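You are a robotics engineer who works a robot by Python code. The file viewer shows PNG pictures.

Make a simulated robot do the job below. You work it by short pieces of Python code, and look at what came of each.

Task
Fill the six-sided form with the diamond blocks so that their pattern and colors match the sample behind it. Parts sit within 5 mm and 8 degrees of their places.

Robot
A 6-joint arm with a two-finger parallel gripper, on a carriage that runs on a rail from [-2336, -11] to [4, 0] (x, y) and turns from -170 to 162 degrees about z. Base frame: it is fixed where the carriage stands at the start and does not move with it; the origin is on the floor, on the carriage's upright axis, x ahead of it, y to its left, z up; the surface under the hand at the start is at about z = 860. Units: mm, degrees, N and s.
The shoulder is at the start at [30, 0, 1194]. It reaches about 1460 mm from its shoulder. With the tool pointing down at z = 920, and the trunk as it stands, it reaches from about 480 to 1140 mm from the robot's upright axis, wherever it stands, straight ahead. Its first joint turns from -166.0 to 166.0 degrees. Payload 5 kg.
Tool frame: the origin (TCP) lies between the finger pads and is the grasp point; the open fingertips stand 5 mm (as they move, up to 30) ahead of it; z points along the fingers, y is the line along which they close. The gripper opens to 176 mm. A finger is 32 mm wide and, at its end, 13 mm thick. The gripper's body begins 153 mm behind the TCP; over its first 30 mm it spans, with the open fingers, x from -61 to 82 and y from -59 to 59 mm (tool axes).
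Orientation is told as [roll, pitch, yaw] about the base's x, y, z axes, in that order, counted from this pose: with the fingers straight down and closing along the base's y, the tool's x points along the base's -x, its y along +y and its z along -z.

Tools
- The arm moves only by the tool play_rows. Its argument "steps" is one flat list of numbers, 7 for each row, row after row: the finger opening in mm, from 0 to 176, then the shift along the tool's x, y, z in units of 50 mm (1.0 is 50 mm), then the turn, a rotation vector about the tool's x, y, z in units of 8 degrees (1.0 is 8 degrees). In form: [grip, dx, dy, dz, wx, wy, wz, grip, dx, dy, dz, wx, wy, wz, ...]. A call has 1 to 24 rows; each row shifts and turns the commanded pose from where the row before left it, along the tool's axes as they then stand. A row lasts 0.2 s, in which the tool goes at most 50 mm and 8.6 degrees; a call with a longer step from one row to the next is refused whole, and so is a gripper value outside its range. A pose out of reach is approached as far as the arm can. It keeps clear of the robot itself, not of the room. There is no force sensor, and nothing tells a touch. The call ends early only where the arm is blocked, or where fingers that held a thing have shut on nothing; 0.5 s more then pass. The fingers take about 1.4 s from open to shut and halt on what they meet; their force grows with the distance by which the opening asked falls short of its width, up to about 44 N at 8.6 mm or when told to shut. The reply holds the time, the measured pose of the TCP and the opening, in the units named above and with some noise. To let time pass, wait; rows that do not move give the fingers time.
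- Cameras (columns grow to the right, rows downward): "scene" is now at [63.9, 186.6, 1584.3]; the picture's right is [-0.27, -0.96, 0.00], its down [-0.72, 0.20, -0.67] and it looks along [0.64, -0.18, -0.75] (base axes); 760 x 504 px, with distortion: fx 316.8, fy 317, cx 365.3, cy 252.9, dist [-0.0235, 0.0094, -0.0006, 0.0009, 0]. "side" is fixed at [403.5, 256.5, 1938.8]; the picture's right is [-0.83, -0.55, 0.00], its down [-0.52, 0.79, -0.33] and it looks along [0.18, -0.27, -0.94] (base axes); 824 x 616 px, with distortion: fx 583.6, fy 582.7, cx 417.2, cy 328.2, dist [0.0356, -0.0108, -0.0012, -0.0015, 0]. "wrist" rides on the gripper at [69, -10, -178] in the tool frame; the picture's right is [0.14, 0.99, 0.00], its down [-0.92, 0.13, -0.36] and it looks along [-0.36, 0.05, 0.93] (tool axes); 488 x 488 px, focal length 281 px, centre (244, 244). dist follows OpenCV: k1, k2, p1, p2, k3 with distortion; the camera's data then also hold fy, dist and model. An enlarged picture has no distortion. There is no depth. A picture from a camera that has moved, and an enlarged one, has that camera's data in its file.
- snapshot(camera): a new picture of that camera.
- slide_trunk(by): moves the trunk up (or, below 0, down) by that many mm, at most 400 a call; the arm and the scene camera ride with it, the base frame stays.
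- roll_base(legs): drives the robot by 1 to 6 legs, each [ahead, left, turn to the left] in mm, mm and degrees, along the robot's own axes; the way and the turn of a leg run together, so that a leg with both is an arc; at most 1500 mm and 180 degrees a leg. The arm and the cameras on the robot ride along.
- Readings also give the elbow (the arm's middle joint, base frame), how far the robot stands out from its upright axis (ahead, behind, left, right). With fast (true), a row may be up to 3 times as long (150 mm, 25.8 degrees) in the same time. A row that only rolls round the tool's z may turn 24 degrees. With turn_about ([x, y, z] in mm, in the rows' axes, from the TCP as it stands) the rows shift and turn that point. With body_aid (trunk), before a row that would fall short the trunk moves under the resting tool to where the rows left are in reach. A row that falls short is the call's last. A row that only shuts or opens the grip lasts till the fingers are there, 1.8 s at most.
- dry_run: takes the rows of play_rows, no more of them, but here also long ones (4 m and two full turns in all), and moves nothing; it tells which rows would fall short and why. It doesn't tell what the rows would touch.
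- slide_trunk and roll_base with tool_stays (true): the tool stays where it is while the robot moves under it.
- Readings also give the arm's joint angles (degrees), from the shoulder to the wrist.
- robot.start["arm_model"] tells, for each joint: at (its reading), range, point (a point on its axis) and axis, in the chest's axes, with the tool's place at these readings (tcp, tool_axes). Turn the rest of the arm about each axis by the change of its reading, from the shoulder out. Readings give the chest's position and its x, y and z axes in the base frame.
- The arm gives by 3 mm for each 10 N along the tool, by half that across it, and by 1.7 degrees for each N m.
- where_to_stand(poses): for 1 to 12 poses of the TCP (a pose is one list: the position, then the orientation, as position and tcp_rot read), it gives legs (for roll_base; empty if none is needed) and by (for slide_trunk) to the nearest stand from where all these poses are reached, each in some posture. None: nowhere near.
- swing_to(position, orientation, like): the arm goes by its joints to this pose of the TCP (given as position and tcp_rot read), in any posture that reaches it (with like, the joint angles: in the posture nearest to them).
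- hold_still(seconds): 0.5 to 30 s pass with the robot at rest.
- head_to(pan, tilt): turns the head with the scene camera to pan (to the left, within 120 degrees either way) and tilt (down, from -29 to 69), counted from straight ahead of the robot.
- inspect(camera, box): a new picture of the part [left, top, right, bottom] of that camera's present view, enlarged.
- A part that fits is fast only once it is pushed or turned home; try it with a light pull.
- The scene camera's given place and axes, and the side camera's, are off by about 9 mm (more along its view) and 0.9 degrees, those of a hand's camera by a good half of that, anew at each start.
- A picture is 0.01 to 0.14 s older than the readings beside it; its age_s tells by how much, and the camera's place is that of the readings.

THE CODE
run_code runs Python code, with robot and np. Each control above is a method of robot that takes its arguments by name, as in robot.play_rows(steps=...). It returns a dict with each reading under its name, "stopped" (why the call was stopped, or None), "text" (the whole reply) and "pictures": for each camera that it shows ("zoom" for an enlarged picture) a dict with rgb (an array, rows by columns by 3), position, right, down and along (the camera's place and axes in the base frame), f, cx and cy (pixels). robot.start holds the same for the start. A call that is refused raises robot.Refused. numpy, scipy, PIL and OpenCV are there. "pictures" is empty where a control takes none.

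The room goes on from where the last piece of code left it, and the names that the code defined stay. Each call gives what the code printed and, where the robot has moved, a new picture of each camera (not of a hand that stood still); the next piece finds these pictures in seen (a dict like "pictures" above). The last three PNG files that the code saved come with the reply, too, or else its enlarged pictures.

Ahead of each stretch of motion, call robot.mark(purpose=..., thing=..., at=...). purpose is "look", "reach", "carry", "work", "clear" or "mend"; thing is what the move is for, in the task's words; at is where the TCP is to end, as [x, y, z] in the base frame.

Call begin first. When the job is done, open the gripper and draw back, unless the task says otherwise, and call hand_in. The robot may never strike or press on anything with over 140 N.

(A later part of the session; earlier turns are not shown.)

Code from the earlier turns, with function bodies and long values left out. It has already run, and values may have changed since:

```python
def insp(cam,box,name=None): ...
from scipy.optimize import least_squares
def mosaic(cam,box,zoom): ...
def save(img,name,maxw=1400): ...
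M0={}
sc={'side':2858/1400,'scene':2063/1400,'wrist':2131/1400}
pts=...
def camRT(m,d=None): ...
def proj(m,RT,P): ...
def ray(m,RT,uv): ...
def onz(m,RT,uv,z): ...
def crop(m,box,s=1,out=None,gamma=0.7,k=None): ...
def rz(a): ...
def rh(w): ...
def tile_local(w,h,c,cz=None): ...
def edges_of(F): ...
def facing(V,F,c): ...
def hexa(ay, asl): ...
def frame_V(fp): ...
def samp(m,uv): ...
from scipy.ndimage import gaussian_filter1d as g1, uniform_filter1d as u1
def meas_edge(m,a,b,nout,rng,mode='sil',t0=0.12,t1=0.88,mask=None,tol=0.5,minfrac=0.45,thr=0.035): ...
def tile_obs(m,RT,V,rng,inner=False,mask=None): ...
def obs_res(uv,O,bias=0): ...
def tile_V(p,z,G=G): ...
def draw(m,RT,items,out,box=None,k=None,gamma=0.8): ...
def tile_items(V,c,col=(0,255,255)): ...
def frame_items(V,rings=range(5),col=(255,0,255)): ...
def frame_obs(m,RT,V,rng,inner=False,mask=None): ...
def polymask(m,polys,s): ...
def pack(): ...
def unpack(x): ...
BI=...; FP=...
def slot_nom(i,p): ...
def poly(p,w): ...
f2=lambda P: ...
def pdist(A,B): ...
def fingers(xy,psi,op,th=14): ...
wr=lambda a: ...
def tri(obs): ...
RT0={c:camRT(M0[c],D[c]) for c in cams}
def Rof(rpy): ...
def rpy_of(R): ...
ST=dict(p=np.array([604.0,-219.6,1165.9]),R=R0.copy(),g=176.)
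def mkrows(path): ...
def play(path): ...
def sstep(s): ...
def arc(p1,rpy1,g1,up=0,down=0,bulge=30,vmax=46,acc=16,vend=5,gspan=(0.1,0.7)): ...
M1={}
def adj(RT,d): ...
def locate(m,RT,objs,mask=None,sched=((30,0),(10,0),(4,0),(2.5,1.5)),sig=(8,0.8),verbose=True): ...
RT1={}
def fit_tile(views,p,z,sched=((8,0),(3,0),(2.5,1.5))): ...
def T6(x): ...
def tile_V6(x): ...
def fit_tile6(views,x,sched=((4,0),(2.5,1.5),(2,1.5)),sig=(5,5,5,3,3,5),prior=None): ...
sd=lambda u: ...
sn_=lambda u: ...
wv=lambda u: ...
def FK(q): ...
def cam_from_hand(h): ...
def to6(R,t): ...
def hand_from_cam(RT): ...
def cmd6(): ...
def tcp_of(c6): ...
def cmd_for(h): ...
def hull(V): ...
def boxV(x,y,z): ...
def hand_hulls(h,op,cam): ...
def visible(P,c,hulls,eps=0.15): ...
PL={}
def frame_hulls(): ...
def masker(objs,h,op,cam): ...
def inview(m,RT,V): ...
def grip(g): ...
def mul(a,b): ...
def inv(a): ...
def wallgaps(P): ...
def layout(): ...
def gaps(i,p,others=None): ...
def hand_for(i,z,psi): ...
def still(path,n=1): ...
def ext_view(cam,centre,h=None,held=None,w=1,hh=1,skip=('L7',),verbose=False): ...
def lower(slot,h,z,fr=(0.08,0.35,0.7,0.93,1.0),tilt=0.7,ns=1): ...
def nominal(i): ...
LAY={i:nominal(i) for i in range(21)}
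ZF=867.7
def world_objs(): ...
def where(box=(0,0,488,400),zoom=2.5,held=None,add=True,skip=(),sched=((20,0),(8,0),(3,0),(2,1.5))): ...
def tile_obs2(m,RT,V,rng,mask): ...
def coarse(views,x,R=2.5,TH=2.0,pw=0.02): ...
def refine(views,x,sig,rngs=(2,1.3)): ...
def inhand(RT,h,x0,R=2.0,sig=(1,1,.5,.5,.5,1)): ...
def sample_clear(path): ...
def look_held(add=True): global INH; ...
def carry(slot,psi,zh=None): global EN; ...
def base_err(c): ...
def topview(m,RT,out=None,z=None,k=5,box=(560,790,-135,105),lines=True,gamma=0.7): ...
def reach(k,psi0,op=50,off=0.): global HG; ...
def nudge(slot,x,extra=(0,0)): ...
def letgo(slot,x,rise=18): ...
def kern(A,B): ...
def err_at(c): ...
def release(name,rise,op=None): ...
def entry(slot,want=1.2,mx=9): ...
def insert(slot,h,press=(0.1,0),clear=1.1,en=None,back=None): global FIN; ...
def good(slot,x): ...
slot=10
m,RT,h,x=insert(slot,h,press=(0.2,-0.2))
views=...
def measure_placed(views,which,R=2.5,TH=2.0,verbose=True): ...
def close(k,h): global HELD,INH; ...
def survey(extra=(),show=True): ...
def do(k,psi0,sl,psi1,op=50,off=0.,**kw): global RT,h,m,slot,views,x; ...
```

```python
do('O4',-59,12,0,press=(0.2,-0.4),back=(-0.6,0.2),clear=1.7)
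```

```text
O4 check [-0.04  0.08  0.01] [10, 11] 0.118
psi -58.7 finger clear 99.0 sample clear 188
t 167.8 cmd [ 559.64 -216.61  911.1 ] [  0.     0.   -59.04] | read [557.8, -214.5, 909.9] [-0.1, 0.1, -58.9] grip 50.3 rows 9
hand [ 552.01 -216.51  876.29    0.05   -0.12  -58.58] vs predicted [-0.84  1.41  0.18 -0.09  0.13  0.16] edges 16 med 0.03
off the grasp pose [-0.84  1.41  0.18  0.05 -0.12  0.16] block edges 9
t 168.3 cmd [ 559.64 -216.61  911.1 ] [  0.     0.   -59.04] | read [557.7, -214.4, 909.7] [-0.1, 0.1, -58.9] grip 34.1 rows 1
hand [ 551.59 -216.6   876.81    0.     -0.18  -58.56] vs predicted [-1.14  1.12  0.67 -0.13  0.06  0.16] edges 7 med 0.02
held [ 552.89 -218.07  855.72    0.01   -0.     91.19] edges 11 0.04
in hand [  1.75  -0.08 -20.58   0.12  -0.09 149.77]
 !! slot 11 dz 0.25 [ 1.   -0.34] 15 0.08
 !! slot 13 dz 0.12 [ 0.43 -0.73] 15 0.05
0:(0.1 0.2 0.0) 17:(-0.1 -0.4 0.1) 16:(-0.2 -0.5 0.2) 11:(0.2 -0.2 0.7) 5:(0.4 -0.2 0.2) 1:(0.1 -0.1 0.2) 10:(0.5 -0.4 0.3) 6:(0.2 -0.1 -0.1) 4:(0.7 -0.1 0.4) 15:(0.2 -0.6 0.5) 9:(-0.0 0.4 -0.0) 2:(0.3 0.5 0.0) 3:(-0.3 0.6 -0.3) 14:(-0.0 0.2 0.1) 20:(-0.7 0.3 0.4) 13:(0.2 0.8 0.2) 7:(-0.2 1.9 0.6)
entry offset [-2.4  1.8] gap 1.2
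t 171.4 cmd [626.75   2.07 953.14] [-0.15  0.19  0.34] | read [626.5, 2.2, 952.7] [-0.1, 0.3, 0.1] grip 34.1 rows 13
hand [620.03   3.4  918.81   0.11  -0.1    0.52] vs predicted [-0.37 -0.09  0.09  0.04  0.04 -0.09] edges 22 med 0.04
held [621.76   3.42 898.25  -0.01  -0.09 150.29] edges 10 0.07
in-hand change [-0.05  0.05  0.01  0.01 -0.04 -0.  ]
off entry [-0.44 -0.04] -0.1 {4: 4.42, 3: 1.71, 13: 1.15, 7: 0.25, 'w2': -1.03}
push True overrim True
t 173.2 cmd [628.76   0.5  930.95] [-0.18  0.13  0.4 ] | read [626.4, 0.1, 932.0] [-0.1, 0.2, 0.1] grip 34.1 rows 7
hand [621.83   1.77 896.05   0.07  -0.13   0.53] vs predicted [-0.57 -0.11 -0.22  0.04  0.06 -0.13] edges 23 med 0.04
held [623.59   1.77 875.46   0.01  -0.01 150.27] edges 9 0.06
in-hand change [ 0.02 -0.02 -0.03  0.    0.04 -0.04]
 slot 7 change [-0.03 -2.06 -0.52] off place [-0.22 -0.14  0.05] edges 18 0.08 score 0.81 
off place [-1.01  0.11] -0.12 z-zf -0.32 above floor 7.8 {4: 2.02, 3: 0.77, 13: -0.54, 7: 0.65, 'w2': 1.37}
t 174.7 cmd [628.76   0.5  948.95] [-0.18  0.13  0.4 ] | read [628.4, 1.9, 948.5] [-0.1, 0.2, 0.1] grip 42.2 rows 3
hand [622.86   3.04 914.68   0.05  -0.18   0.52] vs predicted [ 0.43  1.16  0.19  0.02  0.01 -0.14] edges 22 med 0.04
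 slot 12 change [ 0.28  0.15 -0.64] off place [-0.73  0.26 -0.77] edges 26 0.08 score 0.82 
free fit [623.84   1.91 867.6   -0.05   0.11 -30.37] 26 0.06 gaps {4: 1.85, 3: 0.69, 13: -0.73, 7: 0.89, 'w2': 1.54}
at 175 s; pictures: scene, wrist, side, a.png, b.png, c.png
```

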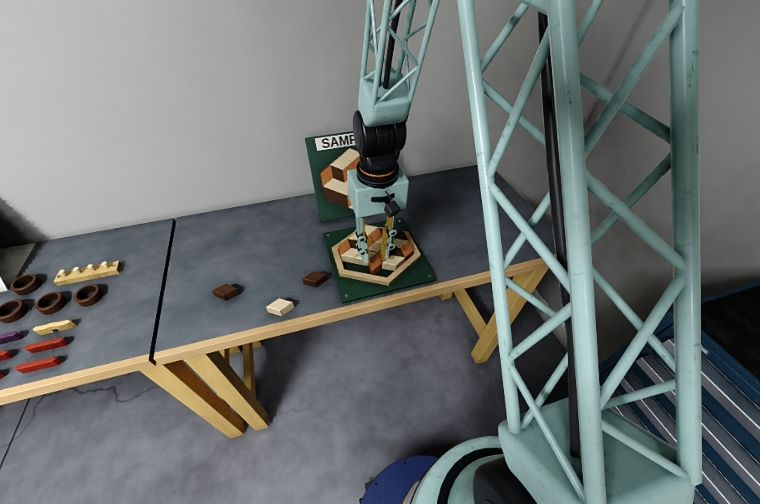

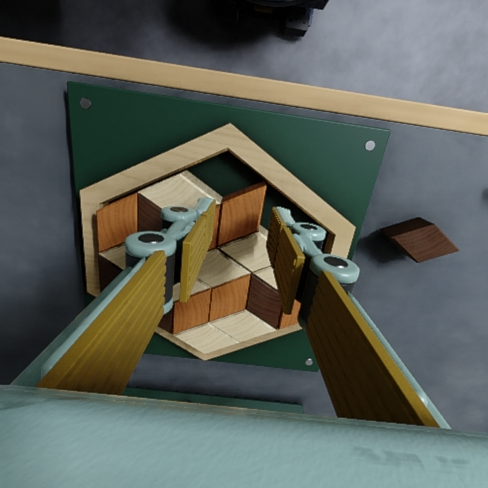

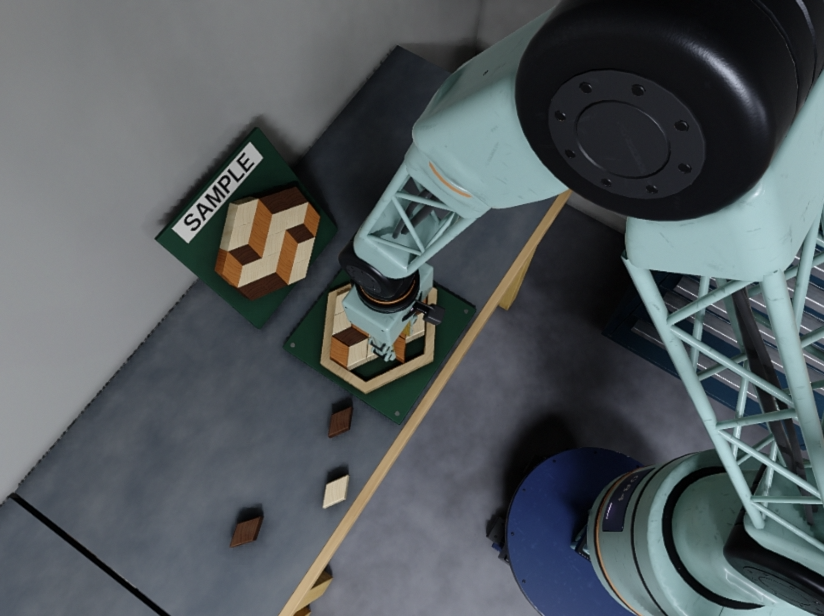

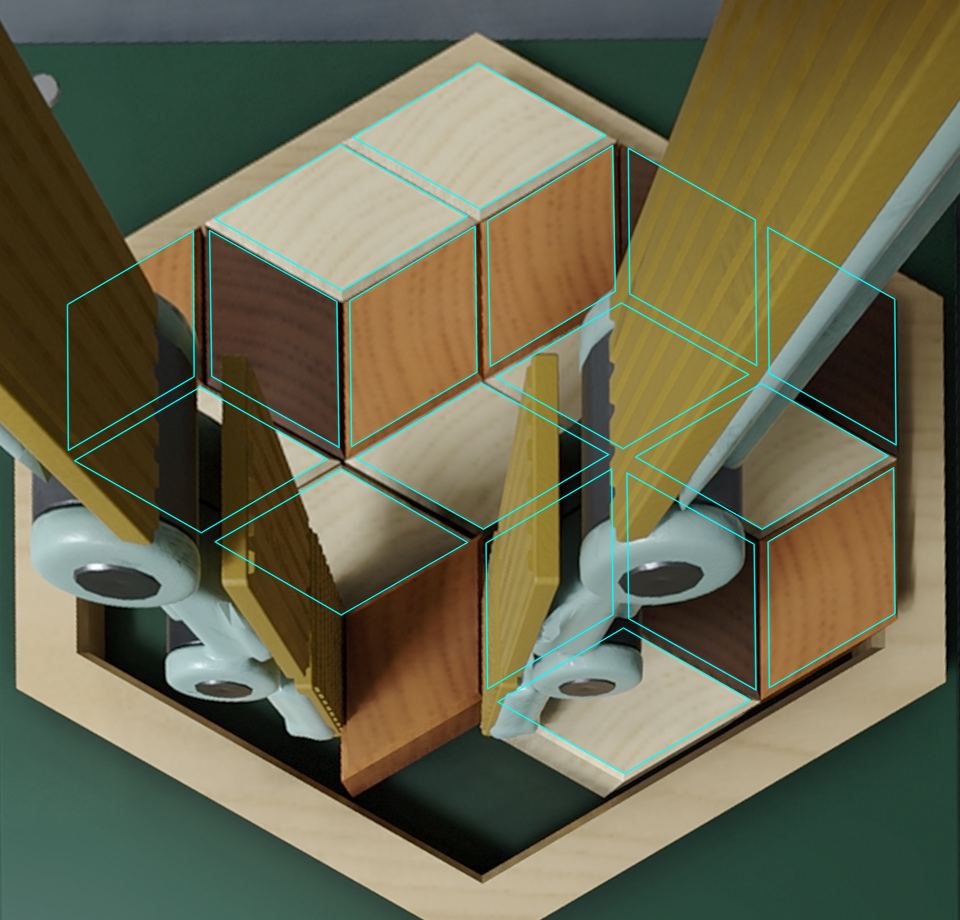

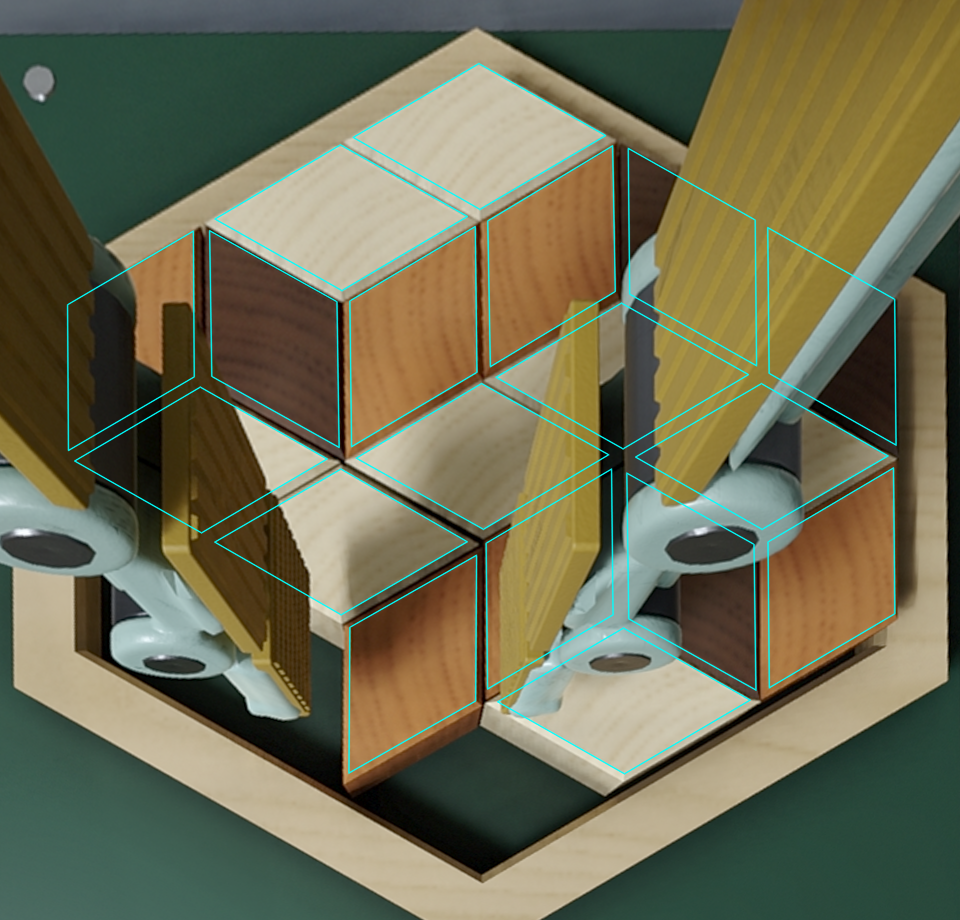

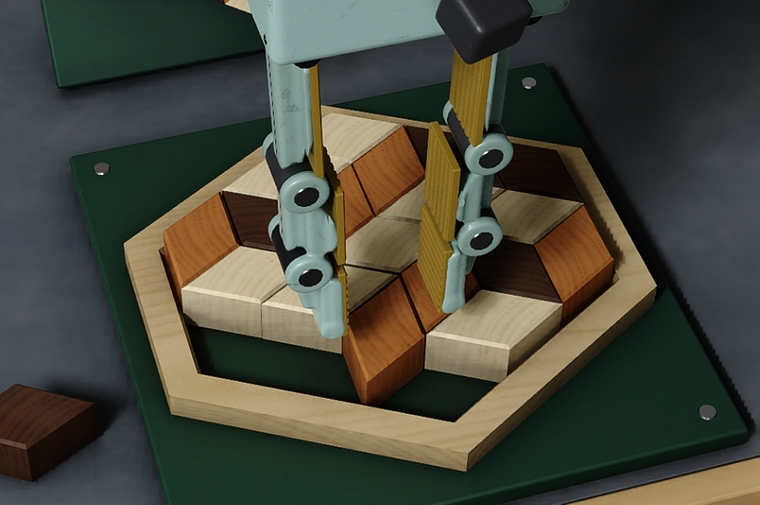

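```python
PL[13]=LAY[13]+[0.4,-0.4,0]
do('D2',57,19,0,press=(-0.2,-0.4),back=(-0.9,0.2),clear=1.7)
```

```text
D2 check [ 0.02 -0.03  0.  ] [10, 9] 0.042
psi 57.2 finger clear 55.7 sample clear 190
t 177.3 cmd [634.69 173.02 911.33] [ 0.    0.   56.97] | read [633.2, 174.6, 910.7] [0.0, 0.1, 56.9] grip 50.4 rows 11
hand [627.17 177.5  875.85   0.24  -0.2   57.26] vs predicted [-1.2   0.81 -0.27  0.03  0.15  0.07] edges 14 med 0.03
off the grasp pose [-1.2   0.81 -0.27  0.24 -0.2   0.07] block edges 6
t 178.4 cmd [634.69 173.02 911.33] [ 0.    0.   56.97] | read [633.3, 175.1, 910.9] [0.1, 0.1, 56.9] grip 34.0 rows 1
hand [627.3  178.16 876.23   0.26  -0.24  57.25] vs predicted [-0.71  1.22  0.19  0.04  0.06  0.04] edges 8 med 0.03
held [627.29 177.56 855.28  -0.09   0.15  87.02] edges 10 0.03
in hand [  0.05  -0.16 -20.57  -0.2    0.44  29.76]
0:(0.1 0.2 0.0) 17:(-0.1 -0.4 0.1) 16:(-0.2 -0.5 0.2) 11:(0.2 -0.2 0.7) 5:(0.4 -0.2 0.2) 1:(0.1 -0.1 0.2) 10:(0.5 -0.5 0.3) 6:(0.2 -0.1 -0.1) 4:(0.7 -0.1 0.4) 15:(0.2 -0.6 0.5) 9:(-0.1 0.4 -0.0) 2:(0.3 0.5 0.1) 3:(-0.3 0.5 -0.3) 14:(-0.0 0.2 0.1) 20:(-0.7 0.3 0.4) 13:(0.4 -0.4 0.0) 7:(-0.2 -0.2 0.1) 12:(-0.8 0.2 -0.9)
entry offset [-0.8  1.6] gap 1.1812834491367914
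t 181.2 cmd [629.79  35.84 953.17] [0.18 0.01 0.37] | read [629.5, 36.7, 953.0] [0.3, -0.2, 0.3] grip 34.0 rows 13
hand [622.81  37.96 919.2    0.46  -0.53   0.65] vs predicted [-0.6  -0.11  0.48  0.07 -0.24  0.02] edges 13 med 0.04
held [623.03  38.01 898.66   0.03  -0.28  30.45] edges 8 0.07
in-hand change [-0.02  0.05  0.03  0.09 -0.04  0.04]
off entry [-0.53 -0.04] 0.06 {2: 2.22, 3: 1.63, 12: 1.12, 'w2': 0.24}
push True overrim False
t 183.0 cmd [630.09  34.56 930.77] [0.05 0.13 0.33] | read [631.1, 35.8, 930.2] [0.1, 0.3, 0.3] grip 34.0 rows 7
hand [624.36  36.79 895.95   0.17   0.06   0.68] vs predicted [ 0.79  0.09 -0.14 -0.09  0.25  0.1 ] edges 13 med 0.04
held [624.4   36.74 875.44   0.03   0.29  30.5 ] edges 8 0.07
in-hand change [ 0.04 -0.    0.04 -0.05 -0.08  0.02]
off place [0.04 0.29] 0.11 z-zf -0.36 above floor 7.7 {2: 0.72, 3: -0.2, 12: -0.18, 'w2': 2.05}
t 184.3 cmd [630.09  34.56 948.77] [0.05 0.13 0.33] | read [628.2, 35.4, 948.6] [0.1, 0.3, 0.3] grip 42.5 rows 3
hand [623.55  36.66 914.01   0.5   -0.06   0.67] vs predicted [-0.05 -0.03 -0.3   0.24  0.13  0.09] edges 10 med 0.07
 slot 19 change [-1.9   0.58  0.62] off place [0.04 0.29 0.11] edges 18 0.15 score 0.83 NOT TAKEN
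 slot 3 change [0.44 0.46 0.1 ] off place [ 0.15  0.94 -0.23] edges 9 0.07 score 0.82 
free fit [624.17  36.89 869.18  -0.48   0.44  30.92] 13 0.17 gaps {2: 0.63, 3: -0.03, 12: -0.18, 'w2': 2.05}
at 184 s; pictures: scene, wrist, side, a.png, b.png, c.png
```

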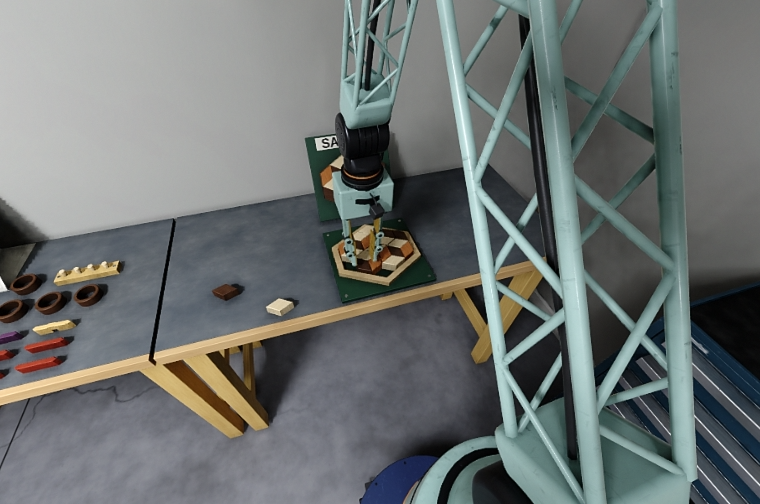

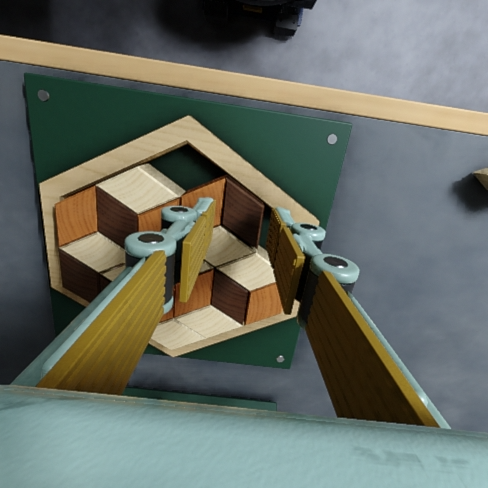

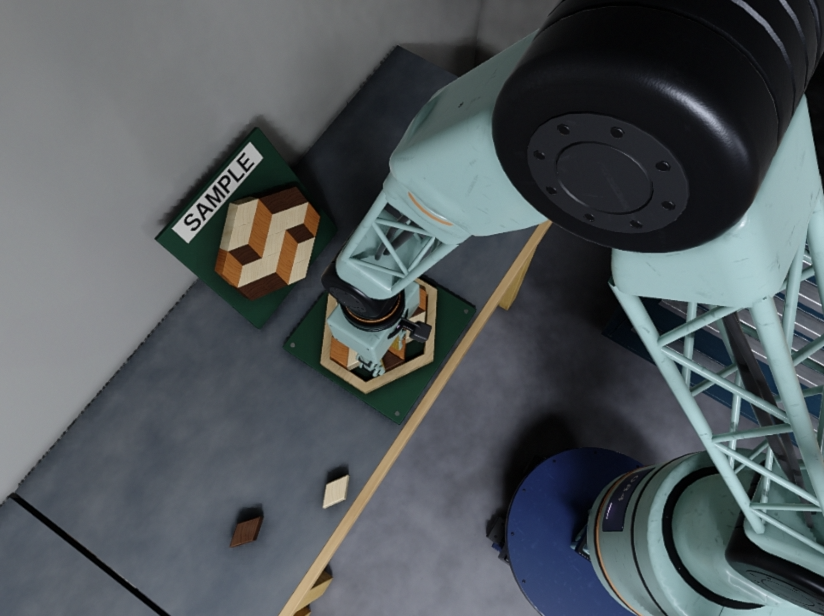

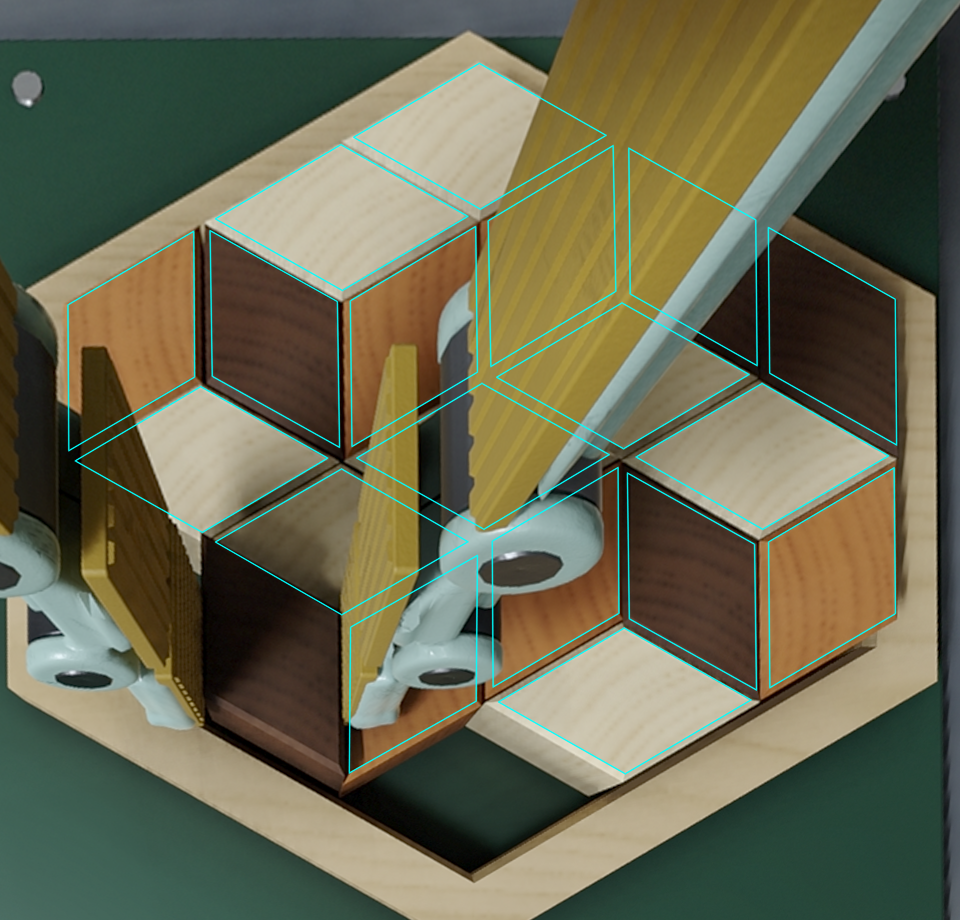

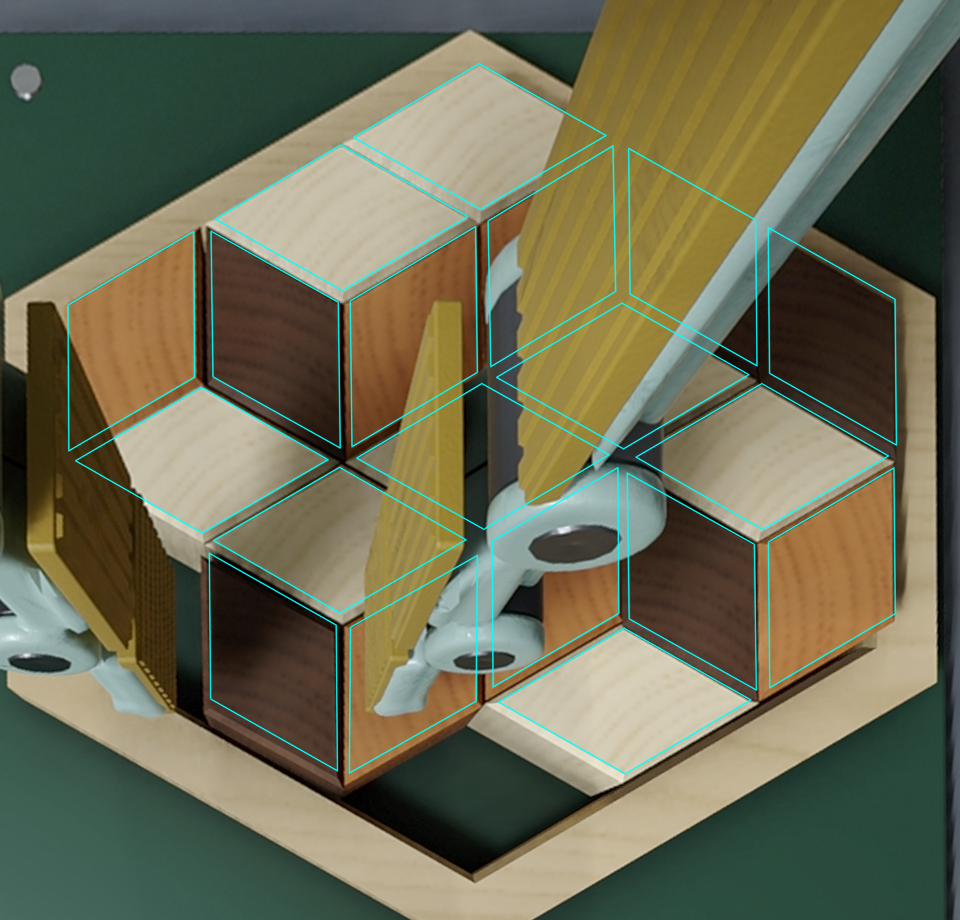

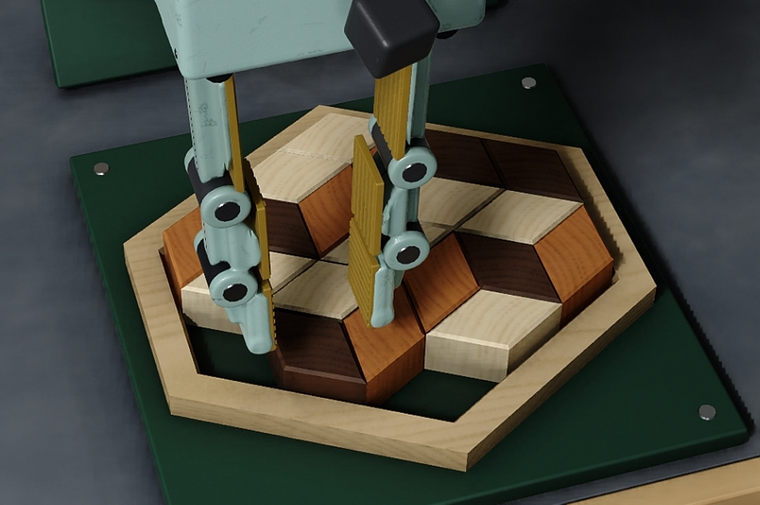

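```python
def screw_uv(m,RT,P,rad=4.3):
    a=np.linspace(0,2*np.pi,24,endpoint=False); C=np.c_[np.cos(a),np.sin(a),0*a]; P=np.array(P,float)
    for it in range(3):
        rs=np.arange(2.0,7.0,0.05); Q=P+C[:,None]*rs[None,:,None]; I=samp(m,proj(m,RT,Q))
        if not np.isfinite(I).all(): return None
        g=-g1(I[...,0],4,axis=1,order=1); r=rs[g.argmax(1)]
        s=least_squares(lambda v:r-v[2]-C[:,:2]@v[:2],[0,0,4],loss='cauchy',f_scale=0.1); P=P+[s.x[0],s.x[1],0]
    return (proj(m,RT,P),s.x[2],np.median(np.abs(s.fun)))
SCR={}
for n_ in ('sA','sB','sC','sD'):
    P=tri([(M0[c],RT0[c],(np.array(u)+0.5)*sc[c]) for c,u in pts[n_].items()])[0]
    ob=[(mm,rt,screw_uv(mm,rt,P)) for mm,rt in [(M0[c],RT0[c]) for c in pts[n_]]+[(M1['wrist'],RT1['wrist'])]]; ob=[o for o in ob if o[2] is not None]
    SCR[n_],e=tri([(a,b,o[0]) for a,b,o in ob]); print(n_,SCR[n_],e,[(round(o[1],2),round(o[2],2)) for a,b,o in ob])
def relocate(m,RT,ob,mk,skip=()):
    RTp=RT; d=np.zeros(6); hs=hand_hulls(hand_from_cam(RT),ST['r']['grip_width'],'wrist')
    for rng in (2.5,1.5):
        O={'F':frame_obs(m,RT,ob['F'],rng,1.3,mk('F',RT))}
        for k,V in ob.items():
            if k in ('F','held') or k in skip or not inview(m,RT,V): continue
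            O[k]=tile_obs2(m,RT,V,rng,mk(k,RT))
        SS=[(P,screw_uv(m,RT,P)) for P in SCR.values() if visible(P+boxV((-7,7),(-7,7),(0,)),RT[1],hs).all()]; SS=[(P,s[0]) for P,s in SS if s is not None and s[2]<0.12 and abs(s[1]-4.05)<0.4]
        def res(d):
            rt=adj(RTp,d); return np.concatenate([obs_res(proj(m,rt,ob[k]),o,BI['wrist'])/(0.7 if isinstance(k,int) else 0.3) for k,o in O.items()]+[(proj(m,rt,P)-u)/0.4 for P,u in SS]+[d[:3]/3,d[3:]/0.5])
        s=least_squares(res,d,loss='soft_l1'); s=least_squares(res,s.x,loss='cauchy',f_scale=1.5); d=s.x; RT=adj(RTp,d)
    return RT,sum(len(o) for o in O.values()),len(SS)
where0=where
def where(box=(0,0,488,400),zoom=2.5,held=None,add=True,skip=(),**kw):
    m,RT,h=where0(box,zoom,held,add,skip,**kw)
    if np.linalg.norm(h[:2]-FP[:2])<130:
        ob=world_objs()
        if held is not None: ob['held']=held
        RT,n,ns=relocate(m,RT,ob,masker(ob,h,ST['r']['grip_width'],'wrist'),skip=(slot,)); h2=hand_from_cam(RT); print(' refined by',h2-h,n,ns); h=h2
    return m,RT,h
m,RT,h=where(add=False,zoom=3.5); views=[(m,RT,masker(world_objs(),h,42,'wrist'))]+views[1:]
for p0 in (PL[19],PL[19]+[-1.9,0.6,0.6]):
    print(refine([(a,b,k_(19,b)) for a,b,k_ in views],[*p0[:2],ZF,0,0,p0[2]],(1,1,1,1,1,1),rngs=(2.5,2,1.5)))
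measure_placed(views,[19,3,12,2],R=2.5,TH=2.5)
topview(m,RT,'a.png',k=9,box=(580,690,-20,100),gamma=0.5); crop(views[1][0],[150,250,450,440],out='b.png',k=4,gamma=0.55);
```

```text
sA [551.4  105.24 866.98] [0.05 0.05 0.03] [(np.float64(3.98), np.float64(0.07)), (np.float64(3.97), np.float64(0.04)), (np.float64(4.07), np.float64(0.03))]
sB [ 553.13 -137.69  866.97] [0.11 0.11 0.09 0.02] [(np.float64(4.0), np.float64(0.05)), (np.float64(3.98), np.float64(0.07)), (np.float64(4.04), np.float64(0.04)), (np.float64(4.05), np.float64(0.05))]
sC [ 796.   -136.02  867.05] [0.09 0.04 0.03 0.04] [(np.float64(4.05), np.float64(0.05)), (np.float64(4.01), np.float64(0.04)), (np.float64(4.07), np.float64(0.03)), (np.float64(4.07), np.float64(0.06))]
sD [794.54 106.91 866.33] [0.05 0.05] [(np.float64(4.4), np.float64(0.32)), (np.float64(4.02), np.float64(0.06))]
hand [623.63  37.06 914.5    0.11   0.05   0.69] vs predicted [ 0.02  0.37  0.19 -0.15  0.24  0.1 ] edges 12 med 0.03
 refined by [ 0.04 -0.12 -0.09  0.13  0.07  0.  ] 71 2
(array([624.64,  37.57, 867.67,   2.33,  -2.76,  30.99]), 10, 0.2)
(array([622.51,  37.37, 867.57,  -0.06,   0.14,  31.39]), 19, 0.07)
 slot 19 change [-1.88  0.68  0.88] off place [-1.84  0.97  0.99] edges 18 0.08 score 0.82 
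 slot 3 change [0.32 0.38 0.14] off place [ 0.15  0.94 -0.23] edges 7 0.03 score 0.85 NOT TAKEN
 slot 12 change [ 0.04 -0.06  0.32] off place [-0.71  0.16 -0.56] edges 12 0.07 score 0.68 
 slot 2 change [0.06 0.1  0.18] off place [0.3  0.51 0.04] edges 19 0.06 score 0.88
at 184 s; pictures: a.png, b.png
```

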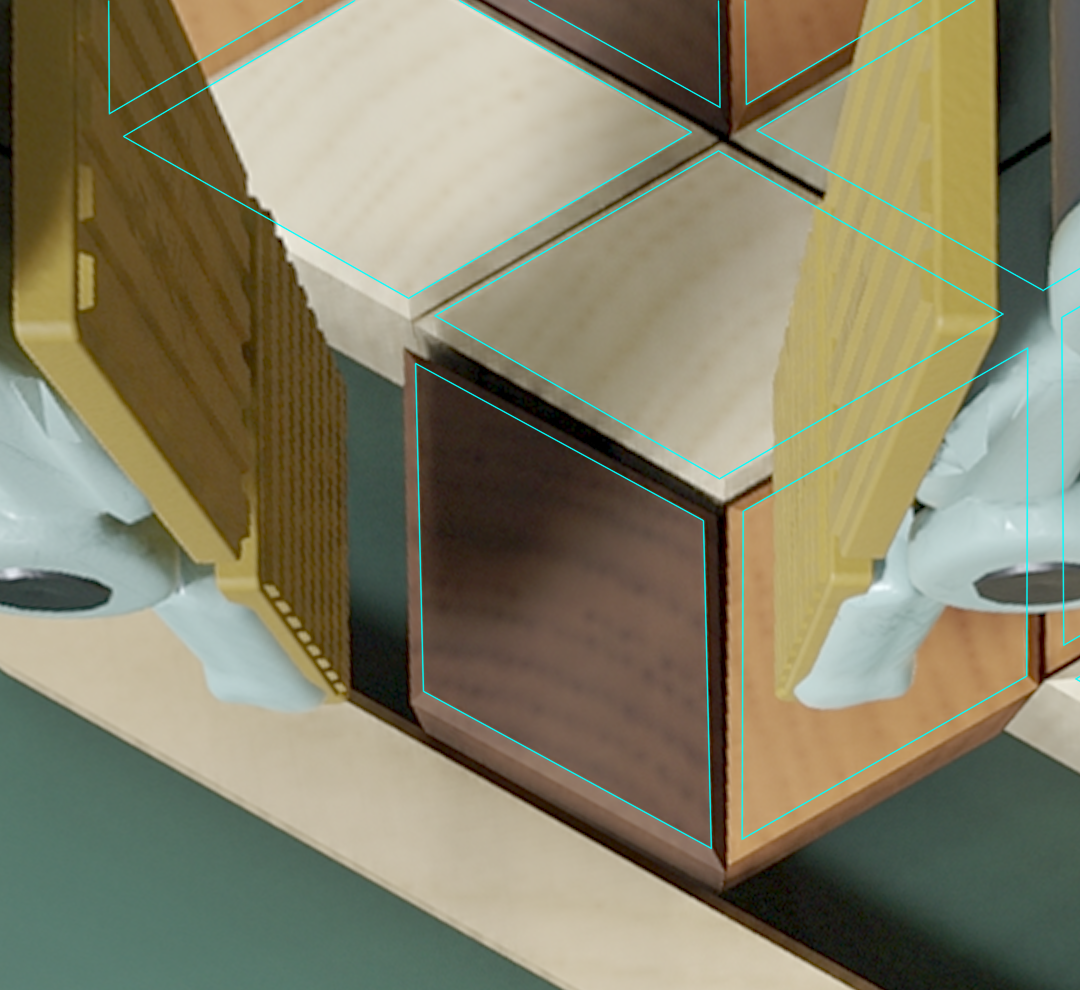

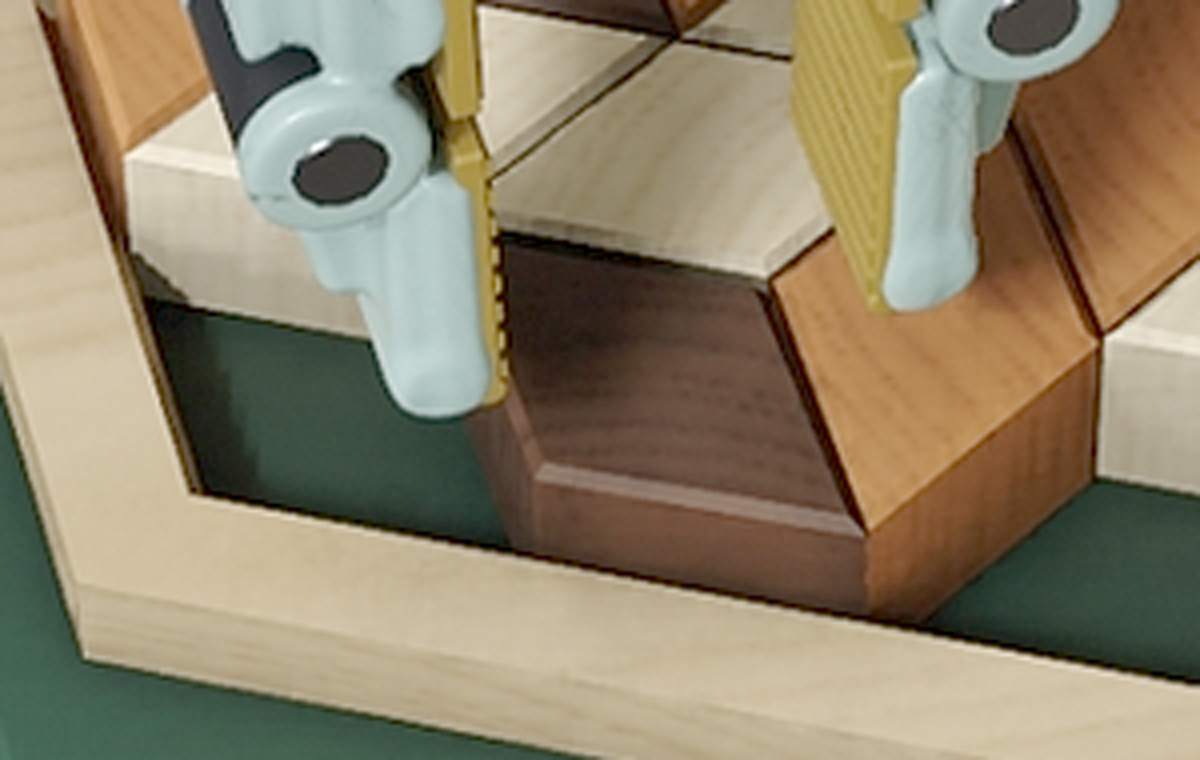

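```python
del SCR['sD']
do('D5',50,18,0,press=(-0.7,-0.4),back=(-1.0,0.4),clear=1.7)
```

```text
D5 check [ 0.02 -0.   -0.01] [11, 10] 0.093
psi 49.9 finger clear 99.0 sample clear 207
t 187.4 cmd [657.14 411.9  911.49] [ 0.    0.   49.64] | read [658.6, 410.1, 910.2] [-0.1, 0.0, 49.6] grip 50.3 rows 13
hand [651.97 417.79 875.88   0.16  -0.3   49.95] vs predicted [ 1.49 -1.35 -0.24 -0.07  0.03  0.04] edges 8 med 0.03
off the grasp pose [ 1.49 -1.35 -0.24  0.16 -0.3   0.04] block edges 7
t 188.5 cmd [657.14 411.9  911.49] [ 0.    0.   49.64] | read [658.2, 410.0, 910.1] [-0.1, 0.0, 49.6] grip 33.7 rows 1
hand [651.73 417.79 876.09   0.07  -0.31  49.99] vs predicted [ 1.25 -1.35 -0.03 -0.16  0.02  0.08] edges 2 med 0.02
held [651.96 417.77 855.43   0.06  -0.05  79.63] edges 9 0.05
in hand [ -0.13  -0.06 -20.44   0.07   0.3   29.68]
 slot 3 change [-0.22 -0.48  0.28] off place [-0.07  0.46  0.05] edges 12 0.09 score 0.72 
 !! slot 0 dz -0.65 [ 0.01 -0.13] 9 0.04
 !! slot 11 dz 0.69 [0.61 0.02] 11 0.11
 !! slot 6 dz -0.68 [-0.47  0.14] 10 0.12
 !! slot 14 dz 0.68 [ 0.7  -0.19] 10 0.16
 !! slot 12 dz 0.60 [ 0.23 -0.13] 13 0.05
0:(0.1 0.2 0.0) 17:(-0.1 -0.4 0.2) 16:(-0.2 -0.5 0.2) 11:(0.3 -0.2 0.6) 5:(0.4 -0.2 0.2) 1:(0.1 -0.1 0.2) 10:(0.5 -0.5 0.3) 6:(0.2 -0.1 -0.1) 4:(0.7 -0.1 0.4) 15:(0.2 -0.6 0.5) 9:(-0.1 0.4 -0.0) 2:(0.3 0.5 0.1) 3:(-0.1 0.5 0.1) 14:(-0.0 0.2 0.1) 20:(-0.7 0.3 0.4) 13:(0.6 -0.6 -0.0) 7:(-0.2 -0.2 0.1) 12:(-0.7 0.2 -0.6) 19:(-1.8 1.0 1.0)
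entry offset [-1.8  2.6] gap 1.2
t 191.4 cmd [648.65  71.46 953.02] [-0.12  0.03  0.45] | read [648.6, 71.3, 951.4] [-0.4, 0.1, 0.2] grip 33.7 rows 14
hand [642.66  73.51 917.43  -0.21  -0.2    0.63] vs predicted [ 0.22 -0.5  -1.16 -0.3   0.09 -0.09] edges 20 med 0.06
 refined by [ 0.   -0.    0.01  0.   -0.   -0.  ] 94 1
held [642.57  73.36 896.98  -0.19   0.26  30.27] edges 10 0.05
in-hand change [-0.03 -0.01 -0.02  0.02  0.04 -0.03]
off entry [ 0.16 -0.61] -0.12 {9: 2.47, 2: 2.52, 3: 2.36, 19: 0.73, 'w1': -0.74, 'w2': -0.29}
push True overrim True
t 193.2 cmd [649.3   69.46 931.61] [ 0.03 -0.06  0.53] | read [650.2, 69.7, 930.2] [0.0, -0.1, 0.3] grip 33.7 rows 7
hand [644.29  71.95 896.38   0.19  -0.37   0.65] vs predicted [ 1.17 -0.08 -0.46 -0.03  0.01 -0.13] edges 15 med 0.04
 refined by [-0.01 -0.01 -0.02  0.01 -0.02 -0.  ] 84 1
held [644.29  72.01 876.01   0.08  -0.22  30.38] edges 9 0.05
in-hand change [ 0.04  0.06  0.12 -0.   -0.12  0.08]
 slot 19 change [ 0.07 -0.34 -0.92] off place [-1.77  0.64  0.06] edges 14 0.04 score 0.87 
off place [0.07 0.64] -0.01 z-zf 0.13 above floor 8.3 {9: 0.43, 2: 0.43, 3: 0.55, 19: 0.21, 'w1': 0.64, 'w2': 1.92}
t 194.5 cmd [649.3   69.46 949.61] [ 0.03 -0.06  0.53] | read [649.1, 70.0, 948.6] [0.0, -0.2, 0.3] grip 42.4 rows 3
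hand [644.09  72.   914.72   0.22  -0.46   0.64] vs predicted [ 0.94 -0.02 -0.34 -0.   -0.08 -0.14] edges 20 med 0.05
 refined by [ 0.    0.01  0.01 -0.01  0.   -0.  ] 100 1
 slot 18 change [-1.29  0.67 -0.35] off place [-1.21  1.31 -0.36] edges 19 0.05 score 0.83 
free fit [642.83  72.72 867.66   0.26   0.24  30.  ] 19 0.03 gaps {9: 1.66, 2: 1.74, 3: 1.7, 19: 0.94, 'w1': -0.1, 'w2': 0.29}
at 194 s; pictures: scene, wrist, side, a.png, b.png, c.png
```

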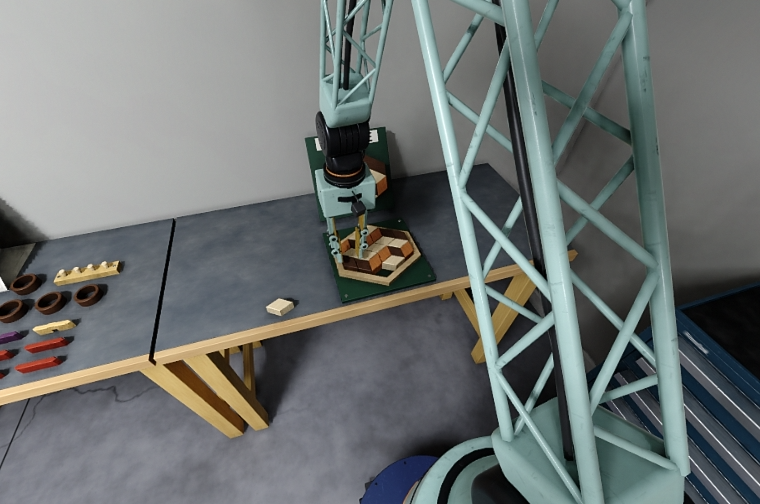

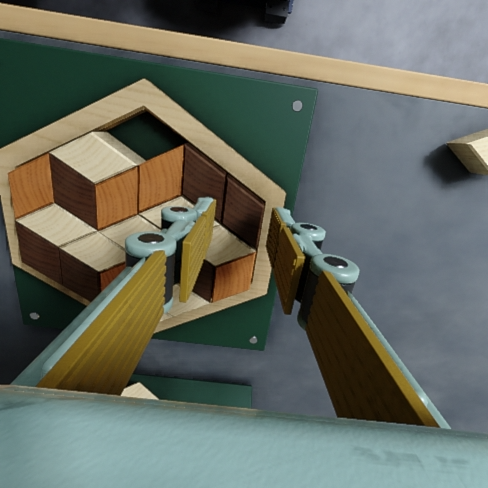

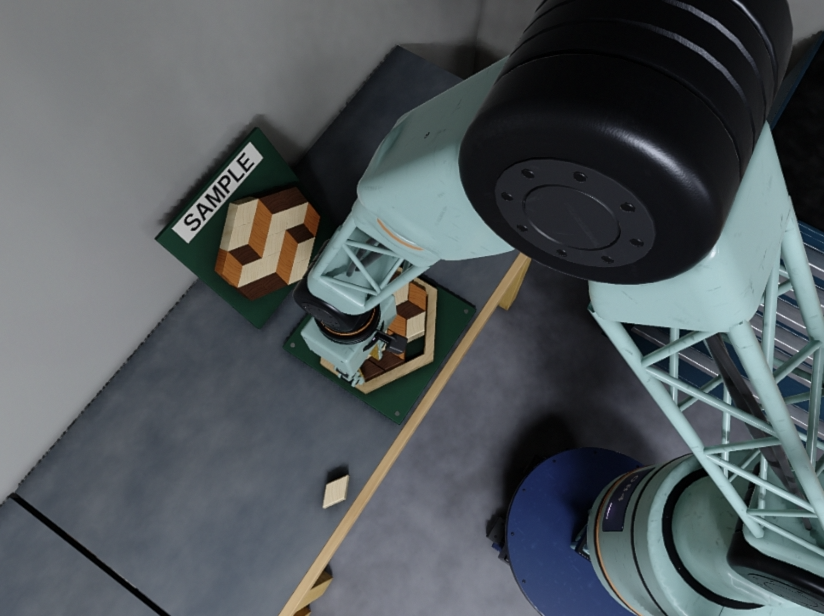

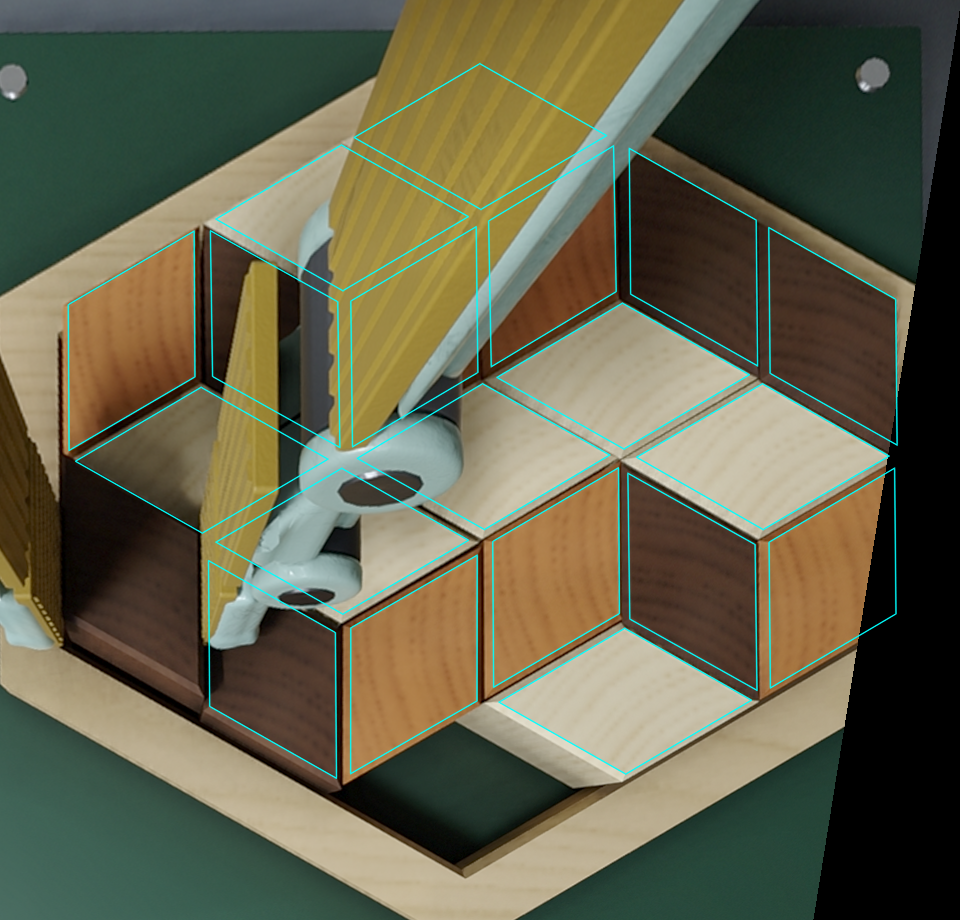

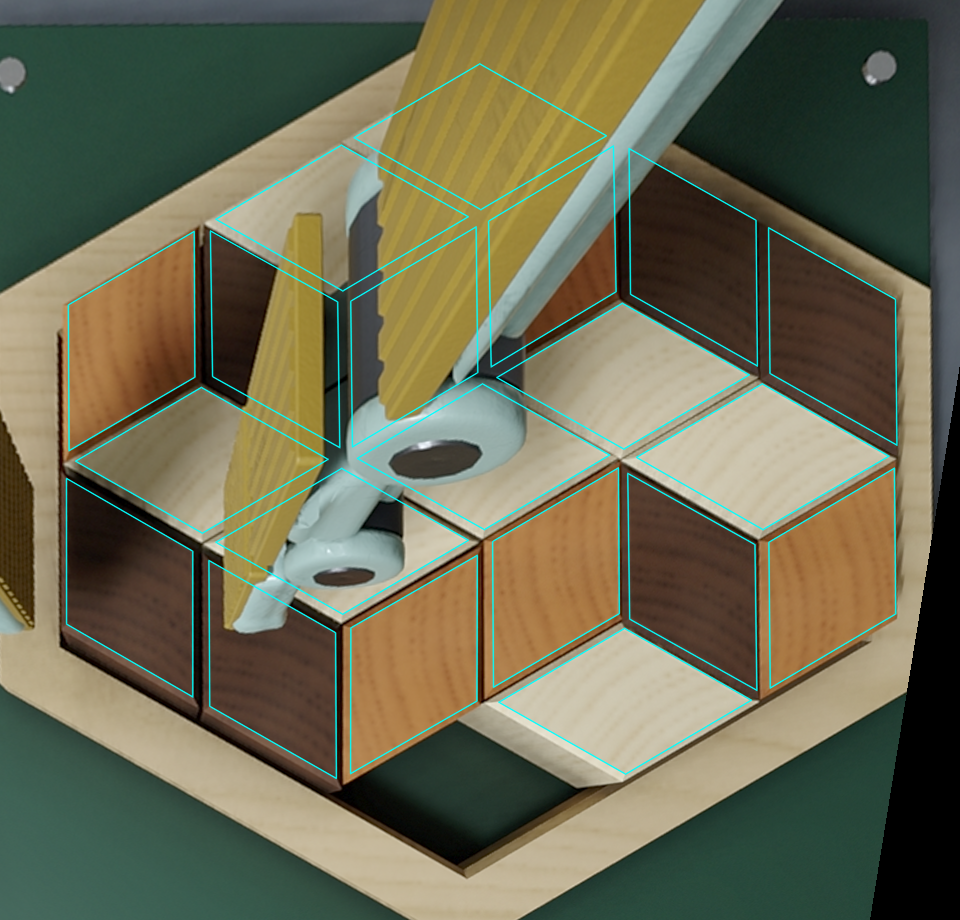

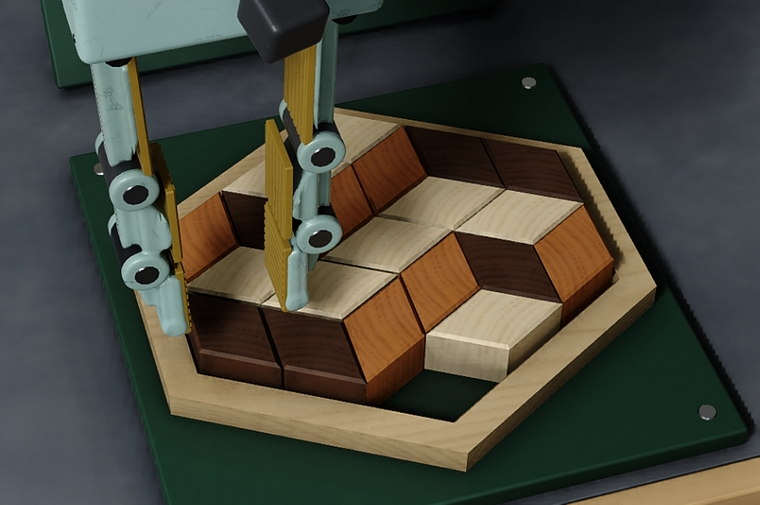

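```python
print(gaps(8,LAY[8]+[-1.4,-0.25,0]))
do('L3',-63,8,-60,press=(-1.35,-0.25),back=(-1.35,-0.25),en=(-1.7,-0.3),clear=1.7)
```

```text
{13: 2.25, 7: 1.21, 12: 0.94, 19: 1.26, 'w2': 1.09, 'w3': 0.85}
L3 check [-0.02 -0.02 -0.05] [11, 9] 0.113
psi -62.9 finger clear 99.0 sample clear 198
t 197.4 cmd [569.27 275.22 911.46] [  0.     0.   -63.17] | read [568.8, 275.6, 911.1] [-0.3, 0.2, -63.3] grip 50.3 rows 12
hand [562.17 279.9  875.99  -0.02  -0.13 -62.83] vs predicted [ 0.19 -0.42 -0.13 -0.08  0.13  0.06] edges 10 med 0.06
off the grasp pose [ 0.19 -0.42 -0.13 -0.02 -0.13  0.06] block edges 10
t 198.5 cmd [569.27 275.22 911.46] [  0.     0.   -63.17] | read [569.7, 275.5, 911.1] [0.1, -0.1, -63.3] grip 34.0 rows 1
hand [561.98 280.32 876.12   0.05  -0.26 -62.89] vs predicted [ 0. -0.  0. -0.  0.  0.] edges 0 med nan
held [561.98 280.3  855.34  -0.06  -0.1   87.13] edges 11 0.06
in hand [ -0.48   0.02 -20.65  -0.02  -0.22 149.97]
 slot 1 change [-0.74 -0.04 -0.29] off place [-0.6  -0.1  -0.11] edges 9 0.12 score 0.61 
 !! slot 11 dz 0.53 [0.13 0.13] 11 0.2
 !! slot 1 dz 0.95 [-0.07 -0.3 ] 11 0.11
 !! slot 9 dz -1.06 [0.22 0.09] 10 0.08
0:(0.1 0.2 0.0) 17:(-0.1 -0.4 0.2) 16:(-0.2 -0.5 0.2) 11:(0.3 -0.2 0.6) 5:(0.4 -0.2 0.2) 1:(-0.6 -0.1 -0.1) 10:(0.5 -0.5 0.3) 6:(0.2 -0.1 -0.1) 4:(0.7 -0.1 0.4) 15:(0.2 -0.6 0.5) 9:(-0.1 0.4 0.0) 2:(0.3 0.5 0.0) 3:(-0.1 0.5 0.1) 14:(-0.0 0.2 0.1) 20:(-0.7 0.3 0.4) 13:(0.6 -0.6 -0.0) 7:(-0.2 -0.2 0.1) 12:(-0.7 0.2 -0.5) 19:(-1.8 0.6 -0.1) 18:(-1.1 1.3 -0.4)
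entry offset [-1.6 -0.4] gap 1.1933411703950574
t 201.4 cmd [599.9  -18.01 953.34] [ -0.25   0.1  -59.86] | read [599.7, -15.9, 953.4] [-0.5, 0.0, -60.1] grip 34.0 rows 13
hand [593.67 -16.28 918.79  -0.23  -0.37 -59.69] vs predicted [ 0.45  0.42 -0.01 -0.1  -0.19 -0.11] edges 11 med 0.06
 refined by [ 0.05  0.14  0.24 -0.11 -0.06 -0.02] 78 1
held [593.45 -15.89 898.38   0.12   0.26  90.27] edges 11 0.06
in-hand change [-0.03 -0.01 -0.    0.06 -0.06  0.  ]
off entry [0.46 0.46] -0.12 {13: 2.16, 7: 1.12, 12: 0.59, 19: 0.95, 'w2': 1.14, 'w3': 1.16}
push False overrim False
t 202.7 cmd [599.85 -18.19 931.01] [ -0.12   0.14 -59.8 ] | read [599.2, -16.6, 930.9] [-0.1, 0.3, -60.1] grip 34.0 rows 5
hand [593.28 -16.16 895.97   0.04  -0.06 -59.69] vs predicted [ 0.11  0.65 -0.23  0.03  0.08 -0.17] edges 9 med 0.02
 refined by [-0.   -0.01  0.   -0.    0.05 -0.  ] 73 1
held [593.1  -15.7  875.36  -0.1   -0.3   90.28] edges 11 0.09
in-hand change [ 0.01  0.05  0.04 -0.11 -0.01 -0.  ]
off place [-1.49  0.24] -0.11 z-zf -0.34 above floor 7.7 {13: 2.55, 7: 1.52, 12: 0.8, 19: 0.78, 'w2': 0.75, 'w3': 0.96}
t 204.0 cmd [599.85 -18.19 949.01] [ -0.12   0.14 -59.8 ] | read [600.6, -16.9, 948.9] [-0.1, 0.2, -60.1] grip 42.5 rows 3
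hand [594.07 -15.19 914.43   0.07  -0.17 -59.68] vs predicted [ 0.86  1.62  0.01  0.07 -0.03 -0.17] edges 11 med 0.04
 refined by [ 0.   -0.04 -0.08  0.02  0.07 -0.01] 80 1
 slot 8 change [-0.04 -0.03 -0.81] off place [-1.53  0.21 -0.93] edges 16 0.06 score 0.85 
free fit [593.04 -15.74 867.6    0.08  -0.02  89.46] 16 0.06 gaps {13: 2.39, 7: 1.33, 12: 0.71, 19: 0.74, 'w2': 0.59, 'w3': 0.48}
at 204 s; pictures: scene, wrist, side, a.png, b.png, c.png
```

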